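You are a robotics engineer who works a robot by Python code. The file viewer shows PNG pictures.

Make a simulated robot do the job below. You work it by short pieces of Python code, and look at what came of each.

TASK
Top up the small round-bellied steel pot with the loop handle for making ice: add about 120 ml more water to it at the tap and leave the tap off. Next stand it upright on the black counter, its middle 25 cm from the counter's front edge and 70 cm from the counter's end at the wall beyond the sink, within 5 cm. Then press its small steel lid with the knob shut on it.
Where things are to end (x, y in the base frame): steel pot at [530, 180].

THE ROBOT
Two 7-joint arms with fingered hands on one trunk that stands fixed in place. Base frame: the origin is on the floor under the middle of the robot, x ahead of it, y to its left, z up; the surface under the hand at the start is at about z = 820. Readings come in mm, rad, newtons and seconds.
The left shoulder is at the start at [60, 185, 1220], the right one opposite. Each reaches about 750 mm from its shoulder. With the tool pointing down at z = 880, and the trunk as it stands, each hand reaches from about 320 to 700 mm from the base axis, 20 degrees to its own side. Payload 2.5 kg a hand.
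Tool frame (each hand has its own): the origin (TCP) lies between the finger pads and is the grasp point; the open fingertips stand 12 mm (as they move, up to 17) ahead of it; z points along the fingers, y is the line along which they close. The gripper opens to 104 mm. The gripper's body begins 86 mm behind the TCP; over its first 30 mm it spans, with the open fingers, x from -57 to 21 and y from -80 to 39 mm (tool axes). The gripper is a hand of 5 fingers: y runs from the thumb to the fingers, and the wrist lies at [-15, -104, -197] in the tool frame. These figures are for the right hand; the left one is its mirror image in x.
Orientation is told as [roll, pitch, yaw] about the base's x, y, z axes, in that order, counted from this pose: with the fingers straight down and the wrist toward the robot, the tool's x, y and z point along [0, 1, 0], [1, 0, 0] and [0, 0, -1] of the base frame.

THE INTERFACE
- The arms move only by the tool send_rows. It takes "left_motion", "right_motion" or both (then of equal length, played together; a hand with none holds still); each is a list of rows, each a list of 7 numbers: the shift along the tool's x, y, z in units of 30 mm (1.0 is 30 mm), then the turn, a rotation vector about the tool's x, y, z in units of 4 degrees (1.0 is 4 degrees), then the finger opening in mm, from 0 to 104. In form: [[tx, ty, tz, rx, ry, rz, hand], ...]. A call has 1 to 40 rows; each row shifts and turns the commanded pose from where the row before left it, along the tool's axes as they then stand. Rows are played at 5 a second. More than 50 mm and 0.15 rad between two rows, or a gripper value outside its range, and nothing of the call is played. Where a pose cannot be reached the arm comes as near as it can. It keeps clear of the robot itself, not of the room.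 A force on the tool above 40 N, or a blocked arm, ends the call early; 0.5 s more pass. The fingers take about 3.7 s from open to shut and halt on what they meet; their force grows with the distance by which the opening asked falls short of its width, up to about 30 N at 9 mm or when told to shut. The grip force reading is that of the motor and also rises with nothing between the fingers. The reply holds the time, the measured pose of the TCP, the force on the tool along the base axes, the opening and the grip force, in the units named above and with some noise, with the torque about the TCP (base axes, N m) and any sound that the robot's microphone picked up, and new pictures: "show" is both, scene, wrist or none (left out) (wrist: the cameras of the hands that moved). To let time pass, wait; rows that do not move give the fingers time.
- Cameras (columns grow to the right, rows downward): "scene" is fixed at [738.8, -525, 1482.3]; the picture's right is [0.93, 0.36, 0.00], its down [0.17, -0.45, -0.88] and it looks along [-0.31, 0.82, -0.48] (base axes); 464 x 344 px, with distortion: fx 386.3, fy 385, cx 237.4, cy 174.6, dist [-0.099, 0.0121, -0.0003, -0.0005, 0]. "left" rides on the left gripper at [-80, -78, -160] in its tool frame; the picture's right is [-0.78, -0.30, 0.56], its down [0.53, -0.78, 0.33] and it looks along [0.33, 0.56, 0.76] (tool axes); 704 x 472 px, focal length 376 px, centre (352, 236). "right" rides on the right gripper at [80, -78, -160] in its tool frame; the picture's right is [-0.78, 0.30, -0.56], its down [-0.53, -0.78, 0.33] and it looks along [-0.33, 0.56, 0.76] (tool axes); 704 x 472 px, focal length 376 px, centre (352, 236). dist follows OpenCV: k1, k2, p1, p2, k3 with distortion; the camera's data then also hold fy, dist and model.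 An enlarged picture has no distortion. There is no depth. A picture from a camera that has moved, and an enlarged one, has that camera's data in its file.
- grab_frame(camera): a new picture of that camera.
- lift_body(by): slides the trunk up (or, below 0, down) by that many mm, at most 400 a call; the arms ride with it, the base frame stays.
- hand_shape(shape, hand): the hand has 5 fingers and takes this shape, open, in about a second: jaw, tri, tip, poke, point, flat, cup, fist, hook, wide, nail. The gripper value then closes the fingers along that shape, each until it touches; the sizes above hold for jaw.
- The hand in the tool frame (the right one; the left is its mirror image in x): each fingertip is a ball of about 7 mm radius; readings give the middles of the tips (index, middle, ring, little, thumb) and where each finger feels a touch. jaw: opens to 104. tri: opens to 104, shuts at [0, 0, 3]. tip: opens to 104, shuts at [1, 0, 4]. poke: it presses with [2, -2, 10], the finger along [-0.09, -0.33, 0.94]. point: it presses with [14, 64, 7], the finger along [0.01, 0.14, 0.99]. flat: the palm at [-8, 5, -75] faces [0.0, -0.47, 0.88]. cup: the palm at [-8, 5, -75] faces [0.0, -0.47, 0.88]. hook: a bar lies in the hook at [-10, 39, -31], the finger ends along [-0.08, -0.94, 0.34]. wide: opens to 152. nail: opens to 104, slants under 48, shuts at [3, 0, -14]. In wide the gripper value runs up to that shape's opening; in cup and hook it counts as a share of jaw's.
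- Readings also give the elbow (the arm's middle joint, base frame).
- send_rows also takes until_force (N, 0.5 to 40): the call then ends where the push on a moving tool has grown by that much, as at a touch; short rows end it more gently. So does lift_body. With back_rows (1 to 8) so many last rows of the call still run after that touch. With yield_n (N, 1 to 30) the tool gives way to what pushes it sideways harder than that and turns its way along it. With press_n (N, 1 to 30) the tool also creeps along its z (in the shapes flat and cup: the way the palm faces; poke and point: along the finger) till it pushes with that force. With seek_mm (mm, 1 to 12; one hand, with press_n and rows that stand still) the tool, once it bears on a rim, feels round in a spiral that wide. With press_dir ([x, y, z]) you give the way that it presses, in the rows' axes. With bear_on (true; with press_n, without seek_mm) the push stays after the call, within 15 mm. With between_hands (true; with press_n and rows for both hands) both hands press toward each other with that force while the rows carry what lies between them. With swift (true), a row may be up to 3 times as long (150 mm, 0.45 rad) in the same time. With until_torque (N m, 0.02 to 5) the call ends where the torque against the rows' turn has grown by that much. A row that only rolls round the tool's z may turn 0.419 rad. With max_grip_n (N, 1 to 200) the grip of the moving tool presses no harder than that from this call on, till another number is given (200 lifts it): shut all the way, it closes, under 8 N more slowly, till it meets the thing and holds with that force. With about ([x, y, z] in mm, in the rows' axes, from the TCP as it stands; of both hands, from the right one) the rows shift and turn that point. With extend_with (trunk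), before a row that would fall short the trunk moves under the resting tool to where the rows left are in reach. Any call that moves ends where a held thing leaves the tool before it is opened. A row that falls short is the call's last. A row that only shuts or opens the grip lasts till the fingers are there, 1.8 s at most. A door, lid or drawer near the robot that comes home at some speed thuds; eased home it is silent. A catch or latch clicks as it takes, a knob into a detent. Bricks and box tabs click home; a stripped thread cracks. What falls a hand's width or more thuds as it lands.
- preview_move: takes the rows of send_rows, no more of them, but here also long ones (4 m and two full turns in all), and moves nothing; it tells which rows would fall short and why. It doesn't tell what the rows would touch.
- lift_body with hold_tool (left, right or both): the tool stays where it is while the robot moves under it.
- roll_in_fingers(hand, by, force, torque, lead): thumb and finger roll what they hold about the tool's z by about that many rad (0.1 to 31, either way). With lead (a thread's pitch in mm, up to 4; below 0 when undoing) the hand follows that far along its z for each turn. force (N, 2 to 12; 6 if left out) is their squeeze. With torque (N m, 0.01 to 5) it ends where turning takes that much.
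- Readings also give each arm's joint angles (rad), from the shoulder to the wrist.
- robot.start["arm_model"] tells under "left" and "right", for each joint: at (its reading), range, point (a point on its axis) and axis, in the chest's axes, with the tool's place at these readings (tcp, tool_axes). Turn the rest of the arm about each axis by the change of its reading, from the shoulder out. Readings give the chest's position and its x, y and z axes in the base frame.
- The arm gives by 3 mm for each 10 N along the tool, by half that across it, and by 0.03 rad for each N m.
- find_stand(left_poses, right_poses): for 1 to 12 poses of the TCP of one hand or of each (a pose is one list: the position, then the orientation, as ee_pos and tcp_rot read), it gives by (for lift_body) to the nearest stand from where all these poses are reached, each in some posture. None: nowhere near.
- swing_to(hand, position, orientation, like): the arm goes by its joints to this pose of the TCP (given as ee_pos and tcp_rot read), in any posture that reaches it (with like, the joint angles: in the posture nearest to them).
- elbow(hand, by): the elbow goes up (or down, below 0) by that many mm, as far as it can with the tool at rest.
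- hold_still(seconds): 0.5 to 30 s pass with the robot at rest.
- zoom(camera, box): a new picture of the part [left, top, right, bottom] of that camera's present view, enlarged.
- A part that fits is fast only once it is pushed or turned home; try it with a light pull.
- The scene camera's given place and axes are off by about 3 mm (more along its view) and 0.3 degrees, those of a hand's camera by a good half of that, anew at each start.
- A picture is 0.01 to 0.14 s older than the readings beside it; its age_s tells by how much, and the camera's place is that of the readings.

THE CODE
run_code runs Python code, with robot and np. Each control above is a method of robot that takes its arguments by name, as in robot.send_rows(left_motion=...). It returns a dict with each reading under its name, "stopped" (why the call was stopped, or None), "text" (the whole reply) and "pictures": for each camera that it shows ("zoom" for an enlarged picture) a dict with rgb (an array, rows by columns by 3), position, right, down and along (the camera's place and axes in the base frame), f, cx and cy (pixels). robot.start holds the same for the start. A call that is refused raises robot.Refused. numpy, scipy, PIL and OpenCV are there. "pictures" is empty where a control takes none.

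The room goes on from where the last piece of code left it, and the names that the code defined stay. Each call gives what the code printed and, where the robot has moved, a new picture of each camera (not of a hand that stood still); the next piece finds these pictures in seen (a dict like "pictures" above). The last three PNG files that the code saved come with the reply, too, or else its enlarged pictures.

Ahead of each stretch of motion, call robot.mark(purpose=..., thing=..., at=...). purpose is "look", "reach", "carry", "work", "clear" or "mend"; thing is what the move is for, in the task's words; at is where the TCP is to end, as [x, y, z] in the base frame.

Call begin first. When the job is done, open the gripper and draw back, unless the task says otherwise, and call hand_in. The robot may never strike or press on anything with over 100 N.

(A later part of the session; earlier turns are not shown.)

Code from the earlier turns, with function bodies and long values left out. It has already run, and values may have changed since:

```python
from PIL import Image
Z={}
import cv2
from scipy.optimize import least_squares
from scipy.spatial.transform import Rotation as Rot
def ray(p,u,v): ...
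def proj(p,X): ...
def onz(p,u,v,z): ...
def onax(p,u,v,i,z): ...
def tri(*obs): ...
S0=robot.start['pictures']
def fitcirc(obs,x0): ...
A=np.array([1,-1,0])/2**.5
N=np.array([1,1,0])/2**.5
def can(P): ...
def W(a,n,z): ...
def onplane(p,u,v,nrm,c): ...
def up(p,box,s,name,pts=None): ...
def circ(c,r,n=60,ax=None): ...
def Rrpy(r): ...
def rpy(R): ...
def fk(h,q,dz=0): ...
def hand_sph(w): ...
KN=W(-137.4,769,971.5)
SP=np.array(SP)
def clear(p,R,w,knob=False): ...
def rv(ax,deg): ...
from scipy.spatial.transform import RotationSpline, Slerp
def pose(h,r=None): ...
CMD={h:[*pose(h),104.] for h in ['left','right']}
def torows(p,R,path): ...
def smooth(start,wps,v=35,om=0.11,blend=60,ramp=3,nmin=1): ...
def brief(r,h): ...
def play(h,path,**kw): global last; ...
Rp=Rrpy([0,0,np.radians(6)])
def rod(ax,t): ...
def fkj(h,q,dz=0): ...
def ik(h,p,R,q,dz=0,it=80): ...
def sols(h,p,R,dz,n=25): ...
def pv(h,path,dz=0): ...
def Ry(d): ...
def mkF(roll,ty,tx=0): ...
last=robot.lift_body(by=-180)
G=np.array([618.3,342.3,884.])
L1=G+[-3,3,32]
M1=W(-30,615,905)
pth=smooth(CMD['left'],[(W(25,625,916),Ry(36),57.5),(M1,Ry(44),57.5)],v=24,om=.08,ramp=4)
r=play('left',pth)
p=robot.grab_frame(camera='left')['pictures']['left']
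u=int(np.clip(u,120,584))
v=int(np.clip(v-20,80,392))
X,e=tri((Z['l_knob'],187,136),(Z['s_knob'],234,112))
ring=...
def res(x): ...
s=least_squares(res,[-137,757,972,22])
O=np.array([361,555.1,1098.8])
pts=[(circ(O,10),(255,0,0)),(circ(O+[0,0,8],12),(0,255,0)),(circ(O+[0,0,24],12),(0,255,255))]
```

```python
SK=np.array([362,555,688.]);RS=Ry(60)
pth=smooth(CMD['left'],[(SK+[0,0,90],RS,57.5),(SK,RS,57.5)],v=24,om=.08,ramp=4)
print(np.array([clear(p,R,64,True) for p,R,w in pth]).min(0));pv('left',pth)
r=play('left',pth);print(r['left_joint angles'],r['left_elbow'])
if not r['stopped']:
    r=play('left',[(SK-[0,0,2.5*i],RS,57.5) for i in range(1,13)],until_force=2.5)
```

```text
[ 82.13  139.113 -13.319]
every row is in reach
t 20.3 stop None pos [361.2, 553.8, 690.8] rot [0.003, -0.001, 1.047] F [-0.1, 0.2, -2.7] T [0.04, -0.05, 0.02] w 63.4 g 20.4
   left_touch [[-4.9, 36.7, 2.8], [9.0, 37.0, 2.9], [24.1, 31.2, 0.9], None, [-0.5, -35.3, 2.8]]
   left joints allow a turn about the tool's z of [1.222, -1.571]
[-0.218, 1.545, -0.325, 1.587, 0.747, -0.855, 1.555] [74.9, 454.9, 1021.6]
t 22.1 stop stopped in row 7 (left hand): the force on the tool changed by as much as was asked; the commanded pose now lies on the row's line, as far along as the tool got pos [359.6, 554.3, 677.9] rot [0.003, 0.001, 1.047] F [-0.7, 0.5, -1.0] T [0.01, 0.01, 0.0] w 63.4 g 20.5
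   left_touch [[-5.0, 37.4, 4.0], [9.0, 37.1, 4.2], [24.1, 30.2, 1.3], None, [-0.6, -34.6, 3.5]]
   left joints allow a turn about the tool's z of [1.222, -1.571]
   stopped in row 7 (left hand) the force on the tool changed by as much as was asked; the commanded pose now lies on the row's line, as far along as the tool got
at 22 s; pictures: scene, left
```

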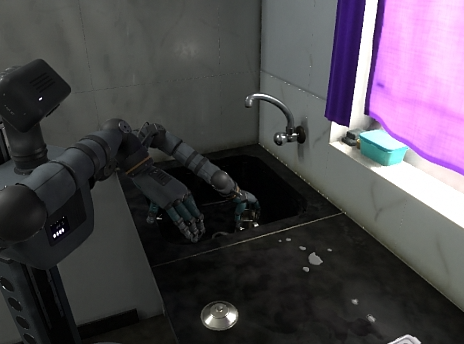

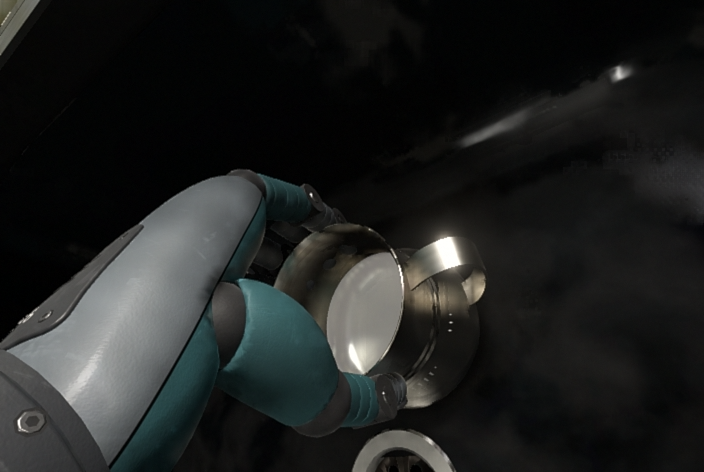

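```python
SKG=pose('left')[0].copy()
KN=W(-143,769,973)
SP[:,:3]+=W(-3,0,0)
def clear2(p,R,w):
    S=hand_sph(w);C=S[:,:3]@R.T+p;r=S[:,3];a=C@A;n=C@N
    din=np.minimum.reduce([100-a,a+367,783-n,n-305]);dz=C[:,2]-816
    d=np.where(dz>0,np.hypot(np.maximum(din,0),dz),din)-r
    return np.r_[clear(p,R,w,True),d.min()]
F=mkF(30,53)
PK=KN-65*F[:,2]
up1=SKG+[0,0,60]
pth=smooth([SKG,RS,100],[(up1,RS,100),(W(-95,690,900),Slerp([0,1],Rot.from_matrix([RS,F]))(.75).as_matrix(),88),(PK,F,84)],v=35,om=.12,blend=35)
for p,R,w in pth+[(KN-d*F[:,2],F,84) for d in (45,30,15,0)]: print(can(p).round(),clear2(p,R,w).round())
pv('left',pth+[(KN,F,84),(KN,rv(-N,30)@F,84),(KN,rv(-N,58)@F,84),(KN,rv(-N,-25)@F,84)])
```

```text
[-138.  646.  687.] [166. 133. -12.  68.]
[-138.  646.  711.] [152. 133. -12.  68.]
[-136.  648.  739.] [140. 132. -12.  67.]
[-132.  652.  760.] [125. 132.  -6.  67.]
[-127.  657.  777.] [113. 129.  -7.  64.]
[-123.  662.  795.] [104. 127. -14.  62.]
[-118.  667.  813.] [ 87. 126.  -7.  63.]
[-113.  671.  831.] [ 72. 125.  -5.  70.]
[-109.  676.  849.] [ 59. 125.  -3.  83.]
[-104.  681.  867.] [ 51. 125.  -4.  98.]
[-99. 686. 885.] [ 43. 125.  -9. 100.]
[-96. 693. 907.] [ 28. 123.  -2.  96.]
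[-96. 705. 936.] [ 17. 117.   4. 102.]
[-97. 717. 968.] [ 23. 110.  12. 112.]
[-98. 727. 991.] [ 38. 104.  17. 121.]
[-98. 730. 999.] [ 34. 103.  20. 124.]
[-112.  742.  991.] [ 27.  90.  22. 118.]
[-122.  751.  985.] [ 21.  81.  24. 115.]
[-133.  760.  979.] [ 15.  72.  25. 112.]
[-143.  769.  973.] [ 14.  63.  27. 105.]
left hand would fall short: row 17, 20 (row 17: joint 1, 2 at its end (1 is at the shoulder); short by 23.0 mm and 0.0 rad; another posture of the arm reaches the last pose; with extend_with the robot looks for a place from which the rows are in reach)
at 22 s; pictures: scene
```

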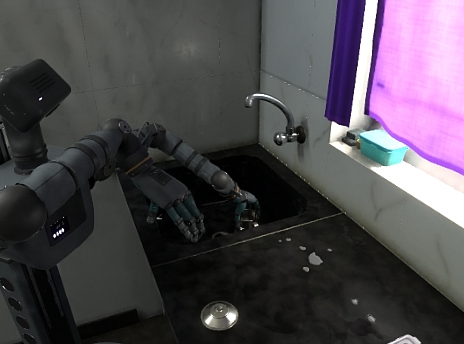

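```python
def mkpath(roll,ty,mid,fr):
    F=mkF(roll,ty);PK=KN-65*F[:,2]
    return F,smooth([SKG,RS,100],[(up1,RS,100),(mid,Slerp([0,1],Rot.from_matrix([RS,F]))(fr).as_matrix(),88),(PK,F,84)],v=35,om=.12,blend=35)
for roll,ty,mid,fr in [(30,50,W(-95,690,900),.75),(40,50,W(-95,690,900),.75),(30,53,W(-90,720,880),.9),(30,53,W(-60,700,850),.6),(30,53,W(-60,710,880),1)]:
    F,pth=mkpath(roll,ty,mid,fr);print(roll,ty,len(pth),np.array([clear2(*x) for x in pth]).min(0).round())
    pv('left',pth+[(KN-30*F[:,2],F,84),(KN,F,84),(KN,rv(-N,30)@F,84),(KN,rv(-N,50)@F,84),(KN,rv(-N,-25)@F,84)])
```

```text
30 50 16 [ 18. 105. -15.  62.]
left hand would fall short: row 18, 21 (row 18: joint 1, 2 at its end (1 is at the shoulder); short by 11.0 mm and 0.0 rad; another posture of the arm reaches the last pose; with extend_with the robot looks for a place from which the rows are in reach)
40 50 16 [ 14. 105. -13.  62.]
left hand would fall short: row 21 (row 21: joint 1, 2 at its end (1 is at the shoulder); short by 2.0 mm and 0.297 rad; another posture of the arm reaches the last pose; with extend_with the robot looks for a place from which the rows are in reach)
30 53 19 [  7. 103. -12.  39.]
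every row is in reach
30 53 16 [ 14. 103. -17.  51.]
left hand would fall short: row 18, 21 (row 18: joint 1, 2 at its end (1 is at the shoulder); short by 21.0 mm and 0.0 rad; another posture of the arm reaches the last pose; with extend_with the robot looks for a place from which the rows are in reach)
30 53 20 [ 25. 103. -12.  12.]
every row is in reach
at 22 s; pictures: scene
```

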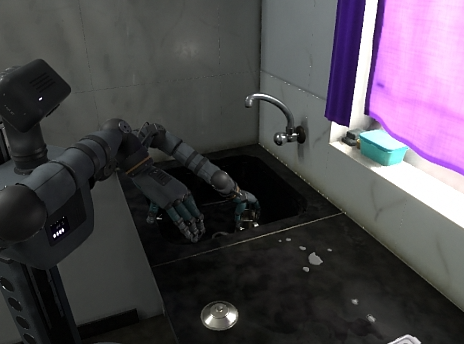

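```python
for roll,ty,mid,fr in [(30,53,W(-80,712,890),1),(30,53,W(-80,712,905),1),(30,53,W(-80,710,885),.93),(30,53,W(-78,712,895),.95)]:
    F,pth=mkpath(roll,ty,mid,fr);print(can(mid),fr,len(pth),np.array([clear2(*x) for x in pth]).min(0).round())
    pv('left',pth+[(KN-30*F[:,2],F,84),(KN,F,84),(KN,rv(-N,30)@F,84),(KN,rv(-N,55)@F,84),(KN,rv(-N,-25)@F,84)])
```

```text
[-80. 712. 890.] 1 20 [ 19. 103. -12.  21.]
every row is in reach
[-80. 712. 905.] 1 19 [ 21. 103. -12.  36.]
every row is in reach
[-80. 710. 885.] 0.93 19 [ 16. 103. -12.  33.]
every row is in reach
[-78. 712. 895.] 0.95 19 [ 18. 103. -12.  37.]
every row is in reach
at 22 s; pictures: scene
```

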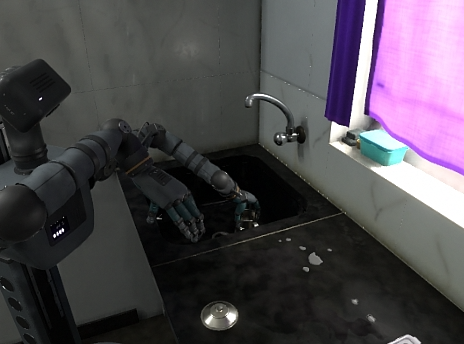

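```python
robot.mark(purpose='clear',thing='steel pot',at=[float(x) for x in up1])
r=play('left',[(SKG,RS,100)]*2)
if r['left_width']>94:
    robot.mark(purpose='reach',thing='tap',at=[float(x) for x in KN])
    F,pth=mkpath(30,53,W(-80,712,905),1)
    r=play('left',pth);print(r['left_joint angles'],r['left_elbow'])
    BOX=[222,196,270,232]
    Z['s_in0']=robot.zoom(camera='scene',box=BOX)['pictures']['zoom']
```

```text
t 23.1 stop None pos [361.6, 552.9, 678.0] rot [0.003, -0.001, 1.044] F [-0.1, 0.4, -0.4] T [-0.02, 0.0, 0.01] w 78.5 g 0.1
   left joints allow a turn about the tool's z of [1.222, -1.571]
at 23 s; pictures: scene, left
```

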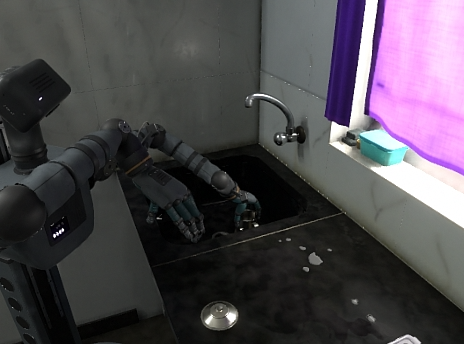

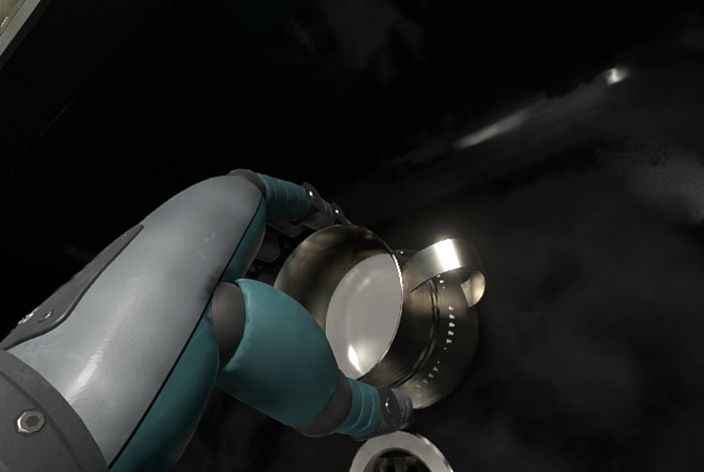

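```python
robot.mark(purpose='reach',thing='tap',at=[float(x) for x in KN])
F,pth=mkpath(30,53,W(-80,712,905),1)
r=play('left',[(SKG,RS,100)]+pth);print(r['left_joint angles'],r['left_elbow'])
BOX=[222,196,270,232]
Z['s_in0']=robot.zoom(camera='scene',box=BOX)['pictures']['zoom']
```

```text
t 27.8 stop None pos [445.9, 584.8, 999.8] rot [-0.643, -1.045, 2.357] F [0.1, 0.2, -0.2] T [-0.02, 0.0, 0.01] w 85.2 g 0.1
   left joints allow a turn about the tool's z of [3.665, -0.698]
[0.876, 0.723, -0.417, 1.189, -1.042, -1.796, 1.503] [231.8, 357.5, 919.6]
at 28 s; pictures: scene, left, 082_zoom.png
```

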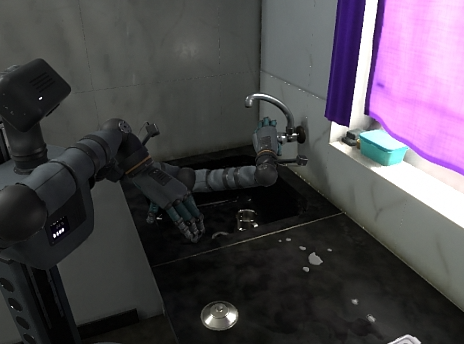

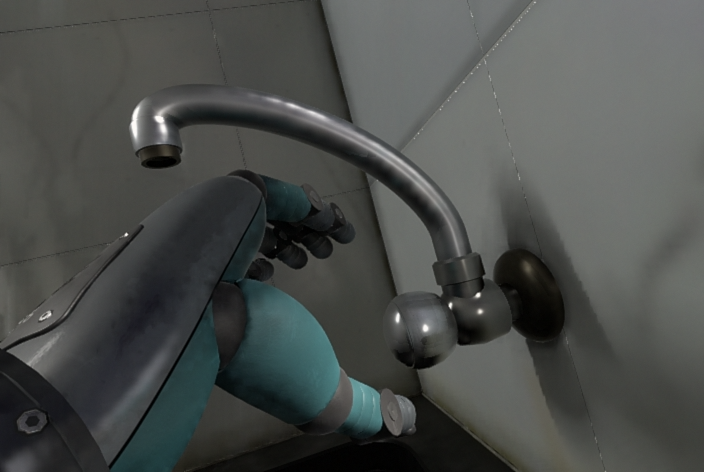

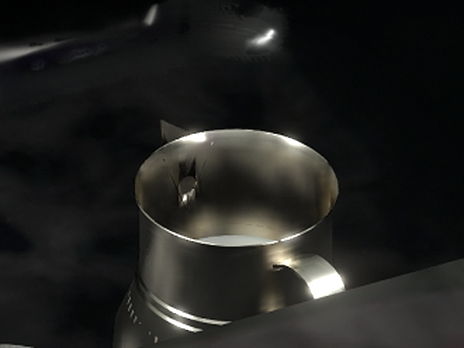

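```python
L2=seen['left']
Z['l_knob2']=robot.zoom(camera='left',box=[360,240,570,380])['pictures']['zoom']
X,e=tri((L2,421,330),(Z['l_knob'],303,298));print('ball',X,can(X),e)
X,e=tri((L2,421,330),(Z['l_knob'],303,298),(Z['s_knob'],139,201));print('ball',X,can(X),e)
X,e=tri((L2,161,162),(Z['l_tap'],424,268));print('out',X,can(X),e)
rs=[(135,190),(150,158),(190,136),(238,129),(290,139),(325,160),(339,187),(325,217),(290,238),(238,247),(190,241),(150,220)]
s=least_squares(lambda x:[np.hypot(*(onz(Z['s_in0'],u,v,699)[:2]-x[:2]))-x[2] for u,v in rs],[360,555,38]);print(s.x,np.std(s.fun));CS=s.x[:2]
dep=np.array([60,48.7,42,34,25,16,6,0.]);rin=np.array([43,38.5,36.6,35.6,35,34.7,35,37.5])
dd=np.linspace(0,60,601);rr=np.interp(dd,dep[::-1],rin[::-1]);VV=np.cumsum(np.pi*rr**2*.1)/1000
fd=CS-Z['s_in0']['position'][:2];fd/=np.linalg.norm(fd)
uv=proj(Z['s_in0'],np.c_[CS+rr[:,None]*fd,699-dd])
for d in (50,48.7,45,40,35,30,25,22,20,19,17,15,10): i=int(d*10);print(d,uv[i].round(1),round(VV[487]-VV[i]))
print(Z['s_in0']['rgb'][228:244,232:244].mean(1).round())
up(Z['s_in0'],(120,110,360,270),4,'a.png')
pts=[(circ(KN,26,ax=N),(255,0,0)),(circ(KN-11*N,22,ax=N),(0,255,0))]
up(Z['l_knob2'],(0,0,704,472),1,'b.png',pts);up(Z['l_knob'],(0,0,704,472),1,'c.png',pts)
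```

```text
ball [442.9 649.4 972.4] [-146.018  772.373  972.4  ] [3.4, 3.4]
ball [444.  647.1 971.7] [-143.613  771.524  971.7  ] [2.2, 4.9, 3.0]
out [ 358.9  548.1 1106.8] [-133.785  641.346 1106.8  ] [0.4, 0.4]
[362.409 548.28   38.002] 0.4230292060688763
50 [235.8 236.3] -6
48.7 [235.8 234.4] 0
45 [235.9 228.1] 17
40 [236. 219.] 38
35 [236.2 209.3] 58
30 [236.3 199.1] 78
25 [236.4 188.8] 98
22 [236.5 182.4] 109
20 [236.6 178.2] 117
19 [236.6 176.1] 121
17 [236.7 171.8] 128
15 [236.7 167.5] 136
10 [236.9 156.4] 155
[[131. 126. 105.]
 [132. 127. 106.]
 [134. 129. 108.]
 [134. 130. 108.]
 [136. 131. 110.]
 [132. 127. 106.]
 [128. 125. 106.]
 [153. 153. 139.]
 [170. 174. 164.]
 [169. 174. 165.]
 [175. 179. 170.]
 [178. 182. 173.]
 [180. 183. 174.]
 [182. 185. 175.]
 [181. 184. 174.]
 [185. 186. 176.]]
at 28 s; pictures: a.png, b.png, c.png
```

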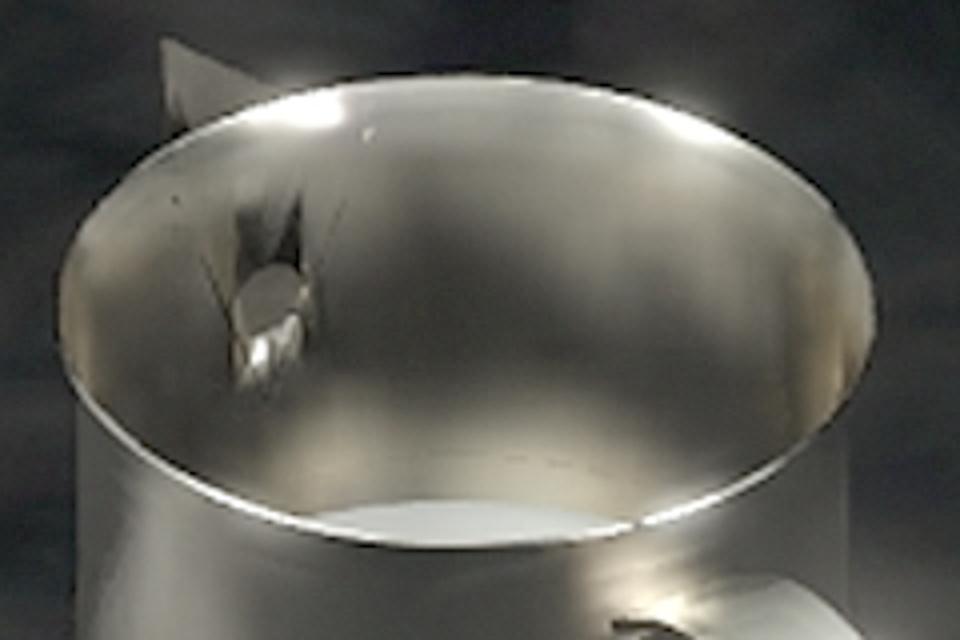

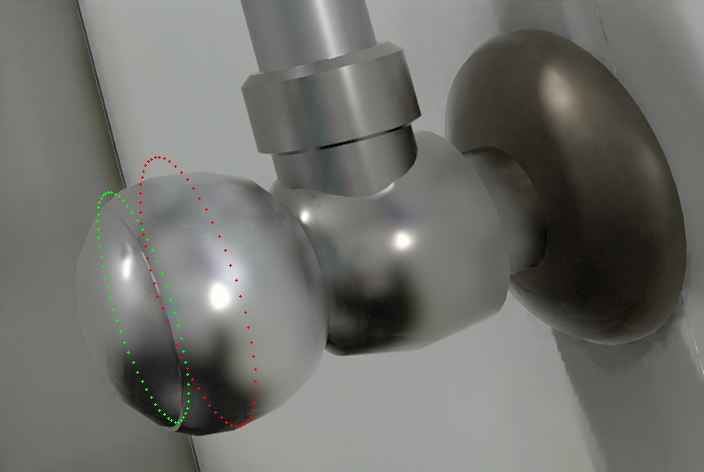

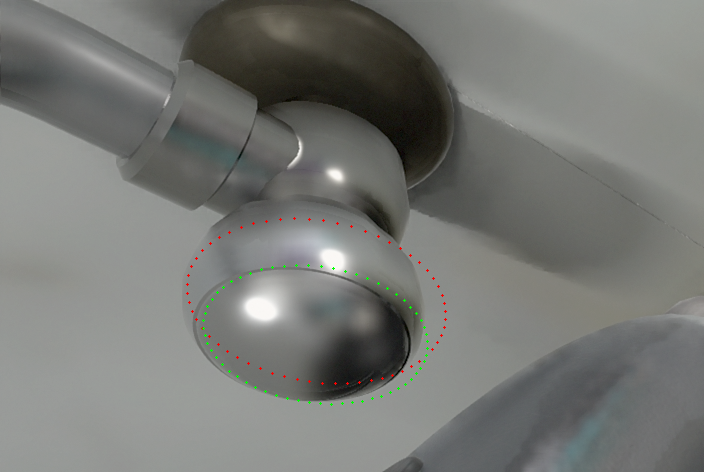

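```python
KN=W(-143,771,971.5)
TK=KN-2*F[:,2]-1*F[:,0]
print(CMD['left'][0],pose('left')[0])
pth=smooth(CMD['left'],[(TK,F,72)],v=18,ramp=2);pv('left',pth)
r=play('left',pth);print(r['left_joint angles'],r['left_elbow'],TK)
```

```text
[446.777 585.432 998.956] [445.9 584.8 999.8]
every row is in reach
t 29.3 stop None pos [444.8, 644.3, 972.0] rot [-0.643, -1.045, 2.359] F [-0.1, -0.3, -0.3] T [-0.04, -0.01, -0.02] w 71.6 g 0.1
   left joints allow a turn about the tool's z of [3.316, -0.349]
[0.906, 0.74, -0.389, 0.923, -1.018, -1.62, 1.691] [233.7, 360.6, 928.7] [445.123 644.663 972.6  ]
at 29 s; pictures: scene, left
```

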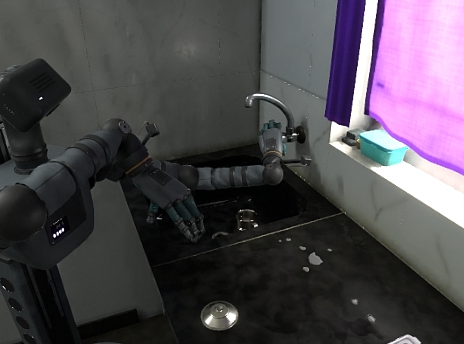

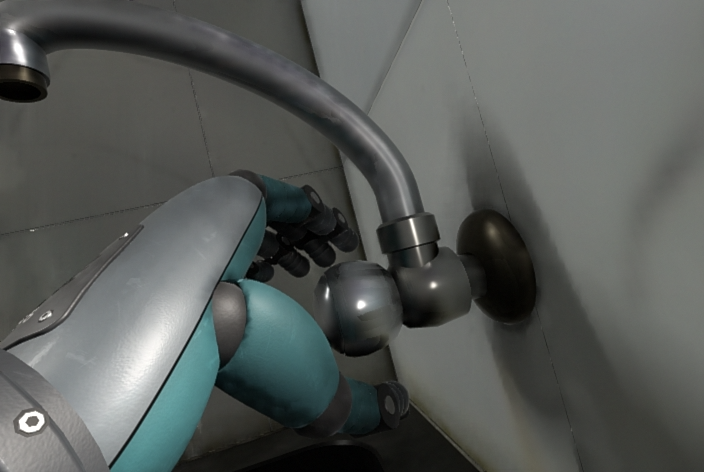

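```python
L3=seen['left']
Z['l_knob3']=robot.zoom(camera='left',box=[270,240,480,380])['pictures']['zoom']
X,e=tri((L2,420.5,330),(L3,358.5,308.5));print('ball',X,can(X),e, F.T@(X-pose('left')[0]))
X,e=tri((L2,161,162),(L3,21,91));print('out',X,can(X),e)
X,e=tri((L2,161,162),(L3,21,91),(Z['l_tap'],424,268));print('out',X,can(X),e)
d=KN-L3['position'];d/=np.linalg.norm(d)
up(Z['l_knob3'],(0,0,704,472),1,'b.png',[(circ(KN,24.2,ax=d),(255,0,0)),(circ(KN-13*N,21,ax=N),(0,255,0))])
```

```text
ball [444.9 643.4 970.4] [-140.361  769.544  970.4  ] [0.1, 0.1] [ 0.565 -1.739 -0.191]
out [ 357.1  549.  1107.5] [-135.694  640.709 1107.5  ] [0.3, 0.3]
out [ 358.9  548.3 1106.7] [-133.926  641.487 1106.7  ] [0.5, 0.3, 0.3]
at 29 s; pictures: b.png
```

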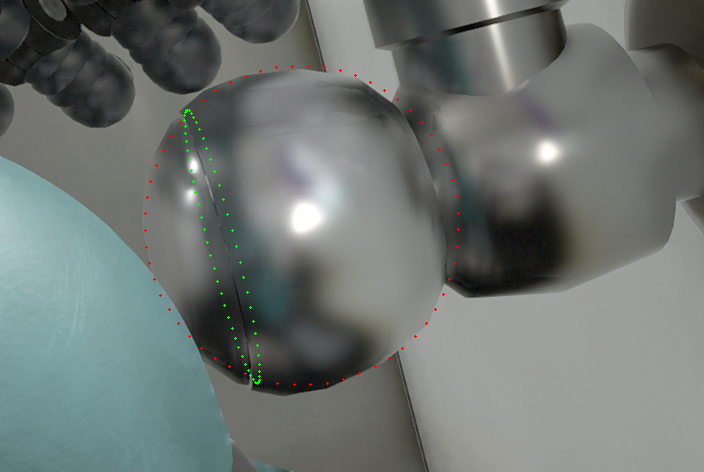

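```python
KN=W(-141,770,970.8)
TK=CMD['left'][0]+F@[0,-1.5,-1.5]
robot.mark(purpose='work',thing='tap',at=[float(x) for x in TK])
r=play('left',[(TK,F,36)]*7,max_grip_n=22);print(r['left_fingertips'])
```

```text
t 31.1 stop None pos [445.0, 641.6, 972.5] rot [-0.646, -1.045, 2.362] F [-1.3, 0.5, 0.1] T [-0.01, -0.04, 0.01] w 39.3 g 13.9
   left_mean force [-0.82, 0.09, 0.25]
   left_touch [[-5.3, 26.1, 3.8], [8.5, 25.5, 4.2], None, None, [-0.3, -19.5, 3.7]]
   right_mean force [-0.09, -0.19, 0.13]
   left joints allow a turn about the tool's z of [3.316, -0.349]
[[-6.9, 29.9, 4.7], [10.8, 29.0, 3.3], [26.4, 23.4, 0.3], [43.1, 25.3, -12.0], [-1.5, -24.0, 1.8]]
at 31 s; pictures: scene, left
```

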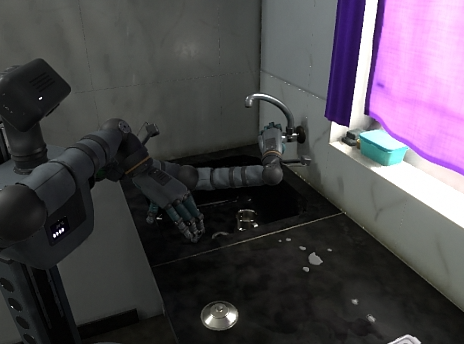

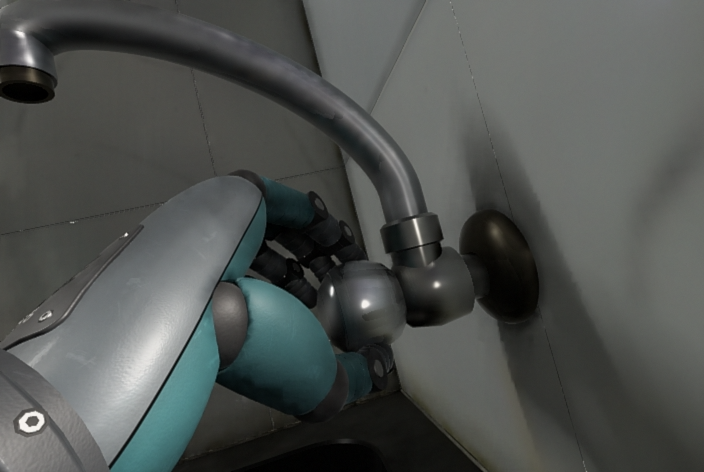

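```python
from scipy.ndimage import map_coordinates
import time
P0=Z['s_in0'];a0=np.arctan2(fd[1],fd[0])
rimpoly=proj(P0,circ([*CS,699],36.3)).astype(np.float32)
cand=[]
for i in range(30,506,2):
    t=a0+np.radians(np.linspace(-50,50,81));X=np.c_[CS[0]+rr[i]*np.cos(t),CS[1]+rr[i]*np.sin(t),np.full(81,699-dd[i])]
    q=proj(P0,X);ok=np.array([cv2.pointPolygonTest(rimpoly,(float(u),float(v+2)),False)>0 for u,v in q])
    if ok.sum()>12: cand.append((i,q[ok]))
def gauge(p):
    B=cv2.GaussianBlur(p['rgb'][:,:,2].astype(float),(0,0),.9)
    sc=[np.median(map_coordinates(B,[q[:,1]+1.5,q[:,0]],order=1)-map_coordinates(B,[q[:,1]-1.5,q[:,0]],order=1)) for i,q in cand]
    k=int(np.argmax(sc));i=cand[k][0]
    st=np.abs((p['rgb'][65:120,195:280].astype(float)-P0['rgb'][65:120,195:280]).mean((0,2)));st=st.max()-np.median(st)
    return VV[488]-VV[i],sc[k],st
for _ in range(3):
    t=time.time();z=robot.zoom(camera='scene',box=BOX);t1=time.time();print(gauge(z['pictures']['zoom']),t1-t,time.time()-t1,z.keys(),z['text'][:200])
def kp(deg,w=34):
    Q=rv(-N,deg);return (KN+Q@(TK-KN),Q@F,w)
pv('left',[kp(d) for d in (10,20,30,40,50,58,30,0,-10,-20)])
print([clear(*kp(d)[:2],44).round() for d in (-20,-10,0,20,40,50,58,65)])
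```

```text
(np.float64(0.0), np.float64(56.01069761486475), np.float64(0.2787878787878788)) 0.7166976928710938 0.011349678039550781 dict_keys(['stopped', 'text', '9.57 times; it has an f, cx and cy of its own', 'pictures']) 9.57 times; it has an f, cx and cy of its own
(np.float64(0.0), np.float64(57.33955777343708), np.float64(0.18787878787878787)) 0.29920363426208496 0.007107734680175781 dict_keys(['stopped', 'text', '9.57 times; it has an f, cx and cy of its own', 'pictures']) 9.57 times; it has an f, cx and cy of its own
(np.float64(0.0), np.float64(57.2920477280141), np.float64(0.2606060606060606)) 0.2160189151763916 0.0069959163665771484 dict_keys(['stopped', 'text', '9.57 times; it has an f, cx and cy of its own', 'pictures']) 9.57 times; it has an f, cx and cy of its own
every row is in reach
[array([ 2., 63., 36.]), array([ 3., 63., 32.]), array([ 4., 63., 29.]), array([ 9., 63., 24.]), array([15., 63., 22.]), array([16., 63., 21.]), array([16., 63., 17.]), array([ 4., 63.,  8.])]
at 31 s; pictures: scene, 091_zoom.png, 092_zoom.png, 093_zoom.png
```

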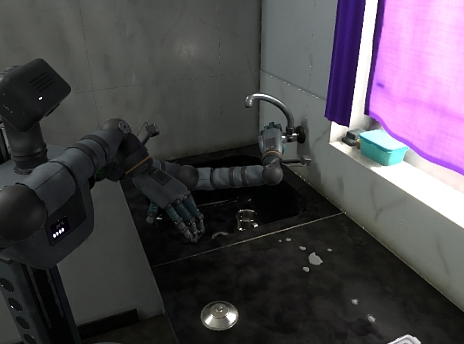

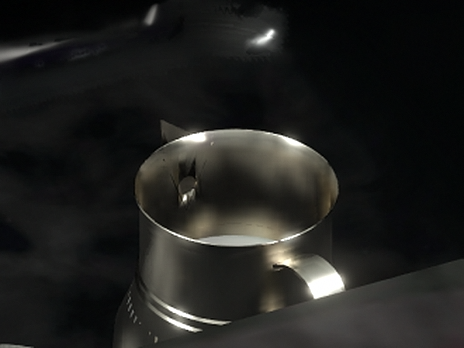

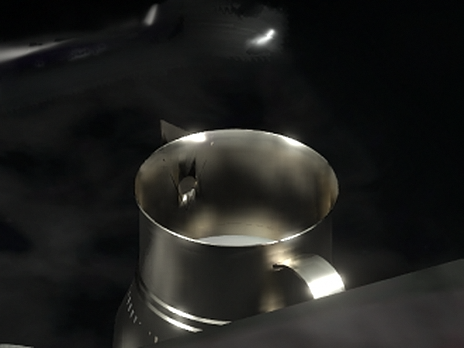

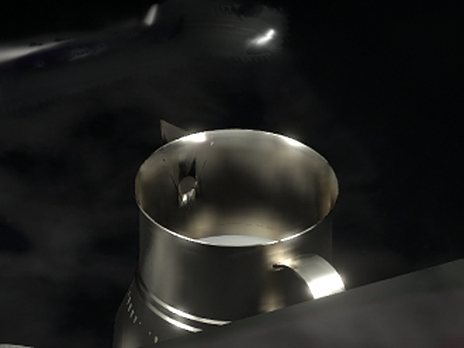

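```python
ang=0.;LOG=[];IM=[]
def turn(to,step,**kw):
    global ang,last
    n=max(1,int(np.ceil(abs(to-ang)/step)));part=[kp(a) for a in np.linspace(ang,to,n+1)[1:]]
    r=robot.send_rows(left_motion=torows(*CMD['left'][:2],part),**kw);last=r
    if r['stopped']:
        ang=float(np.degrees(Rot.from_matrix(pose('left')[1]@F.T).as_rotvec()@-N));CMD['left']=list(kp(ang));print('STOP',r['stopped'],ang)
    else: ang=to;CMD['left']=list(part[-1])
    return r
def note(r):
    p=robot.zoom(camera='scene',box=BOX)['pictures']['zoom'];v,sc,st=gauge(p);IM.append(p['rgb'])
    LOG.append((r['time'],ang,v,sc,st));print(np.round(LOG[-1],1),'tq',round(np.array(r['left_ft_torque'])@N,2),r['left_ft_force'],r['left_grasp_force'],[ (k,r[k]) for k in r if 'sound' in k or 'hear' in k])
    return v,sc,st
def shut():
    if ang>4: note(turn(2,6))
    note(turn(-5,2,until_torque=0.25))
def fill(goal=120,amax=56):
    flowing=False;bad=0;t_flow=None;rate=0;v=LOG[-1][2] if LOG else 0;v_start=v
    for it in range(70):
        same=[l for l in LOG[-5:] if l[1]==ang]
        known=len(same)>=3
        if len(same)>=2: rate=(same[-1][2]-same[0][2])/(same[-1][0]-same[0][0])
        if flowing:
            lag=0.55+0.1*ang/12
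            rem=(goal-v)/max(rate,.1)-lag
            if rem<0.9:
                if rem>0: time.sleep(rem)
                break
        if (not flowing or (known and rate<6 and v<70)) and ang<amax:
            r=turn(min(amax,ang+(5 if flowing else 7)),3.5,until_torque=0.4)
        elif not flowing: print('no flow');return
        else: r=robot.hold_still(seconds=0.5)
        vn,sc,st=note(r)
        if sc<12 or vn<v-8: bad+=1;vn=v+rate*.8
        else: bad=0
        v=vn
        if not flowing and (st>4 or v>v_start+2.5): flowing=True;t_flow=r['time']
        if r['stopped'] and not flowing: return
        if bad>=2 or (flowing and r['time']-t_flow>7 and v<v_start+3): print('gauge unsure');break
    shut()
fill()
sel=IM[::max(1,len(IM)//11)][:11]+[IM[-1]]
sel=[a[60:280,120:360] for a in sel]+[np.zeros((220,240,3),np.uint8)]*12
Image.fromarray(np.vstack([np.hstack(sel[i*4:i*4+4]) for i in range(3)])).save('a.png')
```

```text
[32.   7.   0.  58.3  0.3] tq 0.28 [0.4, 1.9, 3.5] 16.7 []
[ 32.8  14.    0.   60.4 169.1] tq 0.22 [-1.6, -1.3, 1.8] 14.4 []
[ 33.4  14.    1.9  56.4 136.9] tq 0.2 [-1.5, -0.6, 2.0] 13.1 []
[ 34.   14.    1.9  57.1 160.8] tq 0.16 [-2.1, 0.6, 1.4] 14.3 []
[35.  19.   2.8 63.4 31.5] tq 0.3 [-2.4, 0.6, -1.9] 12.9 []
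[ 35.5  19.    2.8  59.9 168.2] tq 0.22 [-2.9, 0.5, -1.5] 13.7 []
[ 36.2  19.    3.7  59.5 183.7] tq 0.21 [-3.5, -0.1, -1.8] 12.3 []
[ 37.   24.    5.6  58.1 112.4] tq 0.3 [-2.2, -0.2, -0.5] 14.5 []
[37.6 24.   6.5 58.1 46.3] tq 0.27 [-1.0, 0.3, -0.7] 12.8 []
[ 38.2  24.    8.3  57.7 206.7] tq 0.3 [-1.1, 0.1, -0.8] 12.7 []
[39.  29.  10.1 60.5 99.4] tq 0.28 [-2.1, 1.6, -1.6] 13.4 []
[ 39.6  29.   12.8  60.  148.4] tq 0.3 [-2.4, 1.1, -2.0] 14.5 []
[40.2 29.  13.7 57.7 98.2] tq 0.3 [-2.3, 1.2, -2.2] 15.1 []
[41.1 34.  20.7 61.6 42.5] tq 0.26 [-1.2, 1.1, -1.5] 15.4 []
[41.7 34.  25.9 67.  37.8] tq 0.28 [-1.8, -0.5, -2.4] 14.7 []
[ 42.3  34.   26.8  72.1 176. ] tq 0.23 [-1.4, -0.5, -1.8] 13.6 []
[43.2 39.  38.5 73.2 77.4] tq 0.3 [-1.6, 1.1, -1.7] 13.2 []
[43.8 39.  46.  76.5 97. ] tq 0.31 [-3.3, 0.1, -0.5] 14.1 []
[44.4 39.  52.5 78.9  0.4] tq 0.29 [-2.8, 0.4, -1.2] 14.2 []
[ 45.   39.   62.9  96.7 118.1] tq 0.27 [-3.5, 0.1, -0.3] 14.0 []
[45.6 39.  68.5 95.9  0.4] tq 0.26 [-2.8, -0.8, -1.3] 14.3 []
[ 46.2  39.   78.8  97.  136. ] tq 0.28 [-3.9, -0.5, -1.4] 13.4 []
[46.8 39.  81.9 98.8 99.6] tq 0.26 [-3.0, 0.4, -1.5] 13.9 []
[ 47.4  39.   90.5 100.   98.5] tq 0.3 [-3.0, -0.2, -1.8] 14.2 []
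[48.  39.  98.2 98.9 97.2] tq 0.23 [-2.7, -0.9, -1.8] 13.7 []
[ 51.    2.  125.7  91.6   0.7] tq -0.4 [-5.2, -0.5, 0.1] 15.3 []
[ 52.3  -5.  125.7  93.8   0.7] tq -0.47 [-3.5, -1.4, -0.1] 19.1 []
at 52 s; pictures: scene, left, a.png
```

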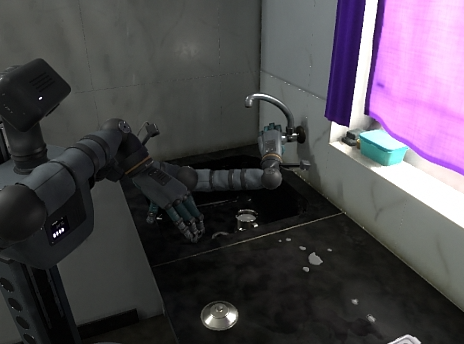

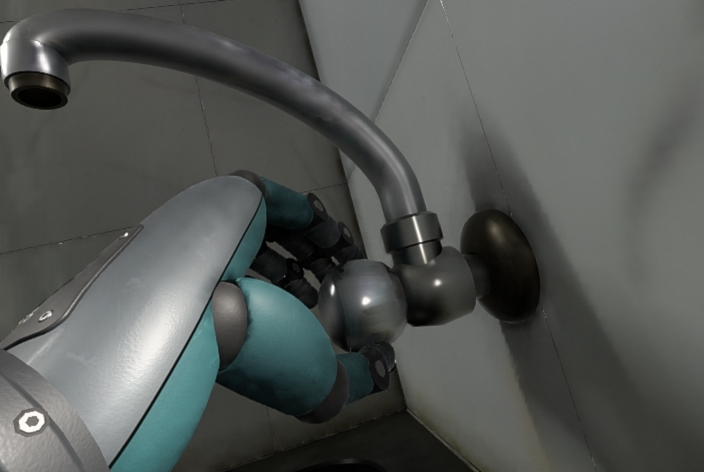

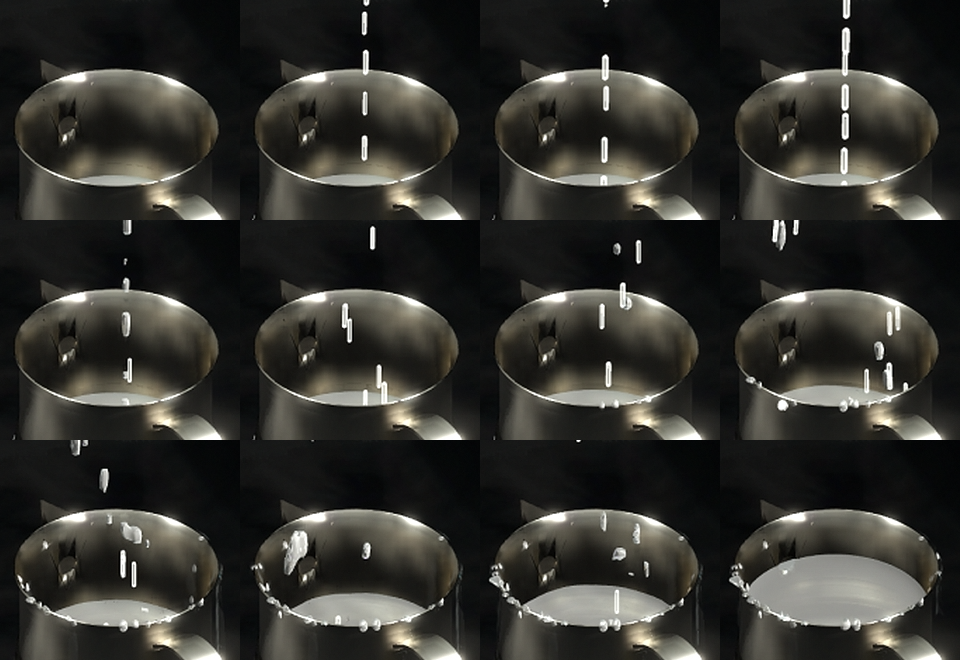

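```python
r=turn(-10,1.7,until_torque=0.18);note(r)
r=robot.hold_still(seconds=1.5);note(r);brief(r,'left')
Z['l_out']=robot.zoom(camera='left',box=[0,40,270,220])['pictures']['zoom']
```

```text
[ 53.9 -10.  122.7  90.4   0.8] tq -0.29 [0.0, -2.4, 0.2] 16.9 []
[ 55.4 -10.  122.7  92.6   0.7] tq -0.3 [0.0, -3.6, 1.6] 18.5 []
t 55.4 stop None pos [447.6, 641.4, 973.2] rot [-0.665, -1.209, 2.371] F [0.0, -3.6, 1.6] T [-0.12, -0.31, 0.04] w 39.6 g 18.5
   left_mean force [0.16, -2.8, 1.25]
   left_touch [[-4.5, 24.7, 5.4], [10.1, 25.3, 4.9], None, None, [0.8, -20.2, 2.5]]
   right_mean force [-0.02, -0.19, 0.08]
at 55 s; pictures: scene, left, 152_zoom.png, 154_zoom.png, 155_zoom.png
```

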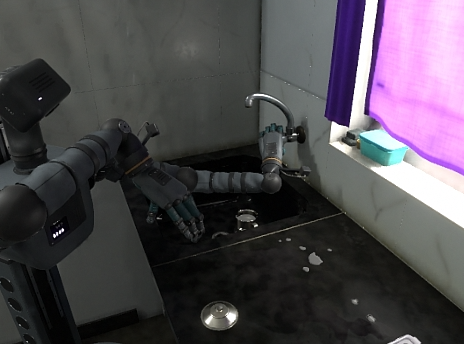

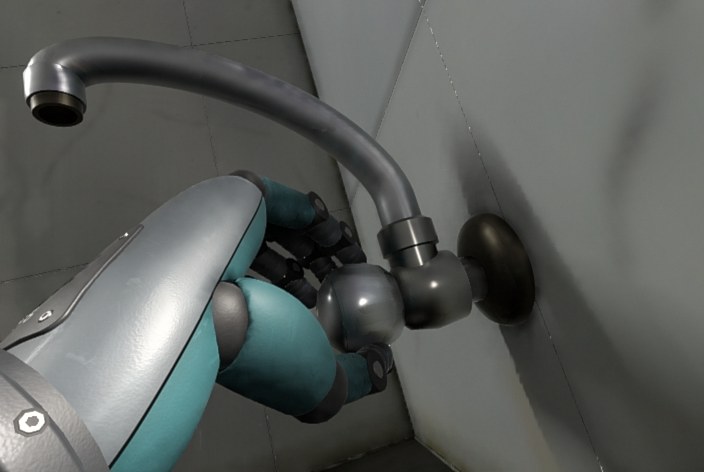

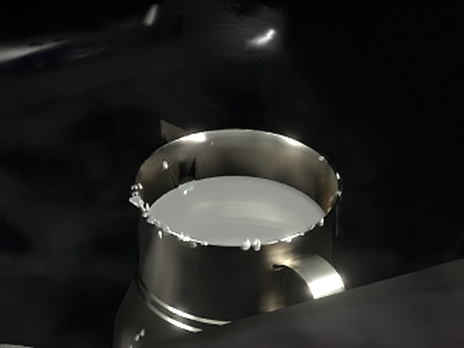

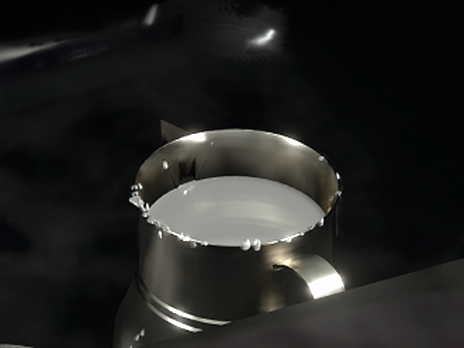

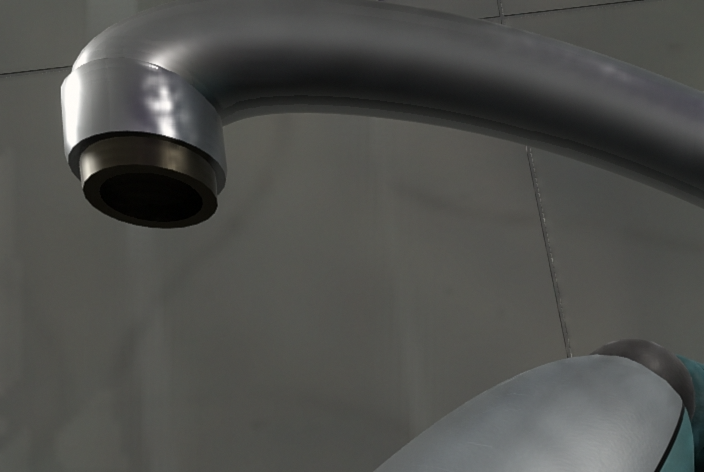

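```python
Z['l_knob4']=robot.zoom(camera='left',box=[270,240,480,380])['pictures']['zoom']
a=np.hstack([Z['l_knob3']['rgb'][40:430,120:480],Z['l_knob4']['rgb'][40:430,120:480]])
g=cv2.cvtColor(a,cv2.COLOR_RGB2GRAY).astype(float);h=cv2.GaussianBlur(g,(0,0),1.2)/(cv2.GaussianBlur(g,(0,0),6)+3)
Image.fromarray(np.vstack([a,np.repeat(np.clip((h-.96)*900+128,0,255).astype(np.uint8)[:,:,None],3,2)])).resize((1080,1170)).save('a.png')
Fe=CMD['left'][1];pe=CMD['left'][0]
def back(mid,fr):
    return smooth([pe,Fe,76],[(pe-65*Fe[:,2],Fe,84),(mid,Slerp([0,1],Rot.from_matrix([RS,Fe]))(fr).as_matrix(),92),(SKG+[0,0,65],RS,104)],v=35,om=.12,blend=30)
for mid,fr in [(W(-80,705,905),1),(W(-85,700,905),.85)]:
    pth=back(mid,fr);print(len(pth),np.array([clear2(*x) for x in pth])[:,[0,3]].T.round())
    pv('left',pth+[(SKG,RS,60),(SKG+[0,0,100],RS,60),(W(-80,620,870),Ry(50),60),(W(0,590,918),Ry(38),60),(W(130,545,918),Ry(15),60),(np.array([533,175,918]),Ry(-8),60),(np.array([533,175,883]),Ry(-8),60)])
```

```text
20 [[ 11.  21.  35.  32.  31.  37.  40.  44.  52.  61.  66.  73.  82.  92.
  105. 113. 120. 127. 134. 134.]
 [ 81.  80.  75.  52.  21.   6.  12.  25.  39.  54.  59.  66.  64.  59.
   59.  61.  63.  66.  66.  67.]]
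every row is in reach
18 [[ 11.  21.  34.  29.  24.  31.  37.  46.  56.  62.  71.  83.  97. 108.
  116. 125. 133. 134.]
 [ 81.  80.  78.  67.  52.  48.  56.  70.  76.  79.  68.  61.  58.  60.
   63.  66.  66.  67.]]
every row is in reach
at 55 s; pictures: scene, a.png
```

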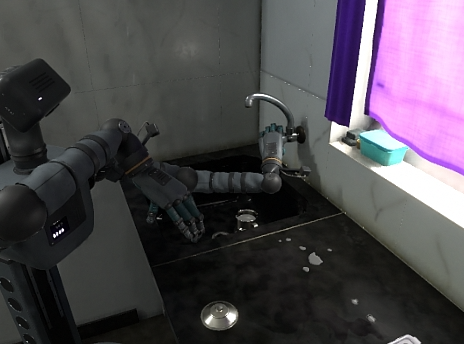

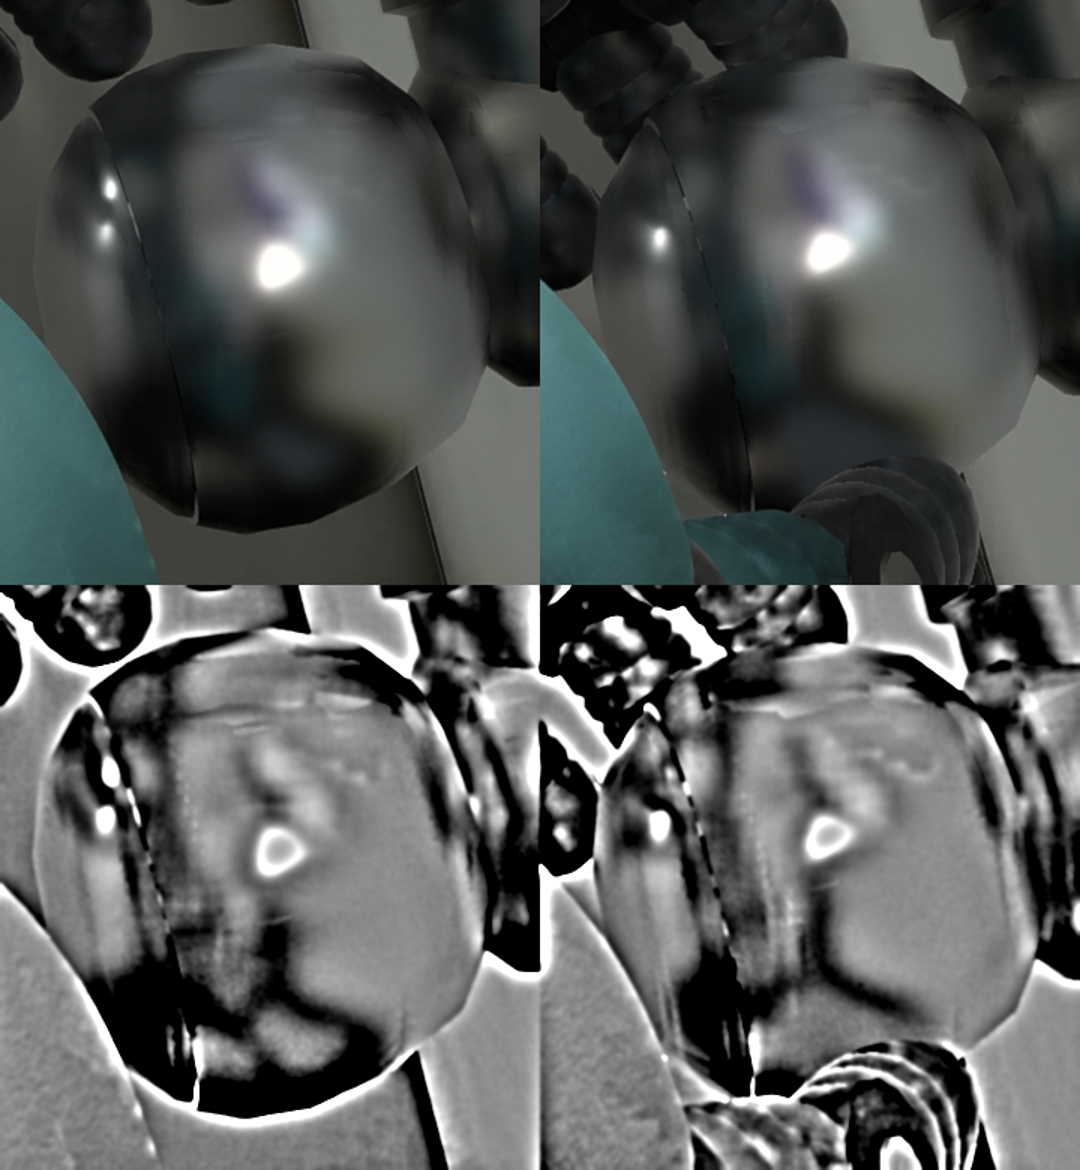

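```python
robot.mark(purpose='clear',thing='tap',at=[float(x) for x in pe-65*Fe[:,2]])
r=play('left',[(pe,Fe,76)]*4)
robot.mark(purpose='reach',thing='steel pot',at=[float(x) for x in SKG])
r=play('left',back(W(-85,700,905),.85));print(r['left_joint angles'],r['left_elbow'])
Z['l_pot4']=robot.zoom(camera='left',box=[310,240,550,405])['pictures']['zoom']
up(Z['l_pot4'],(0,0,704,472),2,'a.png',[(circ([359,555.5,699],39),(255,0,0)),(circ([359,555.5,680],34.8),(0,255,0))])
```

```text
t 57.7 stop None pos [446.5, 643.1, 972.4] rot [-0.65, -1.216, 2.359] F [-0.7, -0.4, 0.7] T [-0.03, 0.02, 0.01] w 74.5 g 0.0
   left_mean force [0.34, -0.82, 0.65]
   right_mean force [-0.07, 0.14, -0.07]
   left joints allow a turn about the tool's z of [3.316, -0.349]
t 61.2 stop stopped in row 12 (left hand): the arm was blocked (forearm on something outside); the commanded pose is now the measured one pos [404.9, 556.9, 847.5] rot [0.013, -0.695, 1.437] F [0.3, -0.3, -1.1] T [0.03, 0.0, 0.03] w 96.6 g 0.1
   left joints allow a turn about the tool's z of [4.014, -2.443]
   the left forearm leant on something, up to 30 N 
   stops so far 1
   stopped in row 12 (left hand) the arm was blocked (forearm on something outside); the commanded pose is now the measured one
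[0.211, 0.836, -0.044, 1.789, -0.492, -1.712, 1.265] [114.8, 388.7, 863.5]
at 61 s; pictures: scene, left, a.png
```

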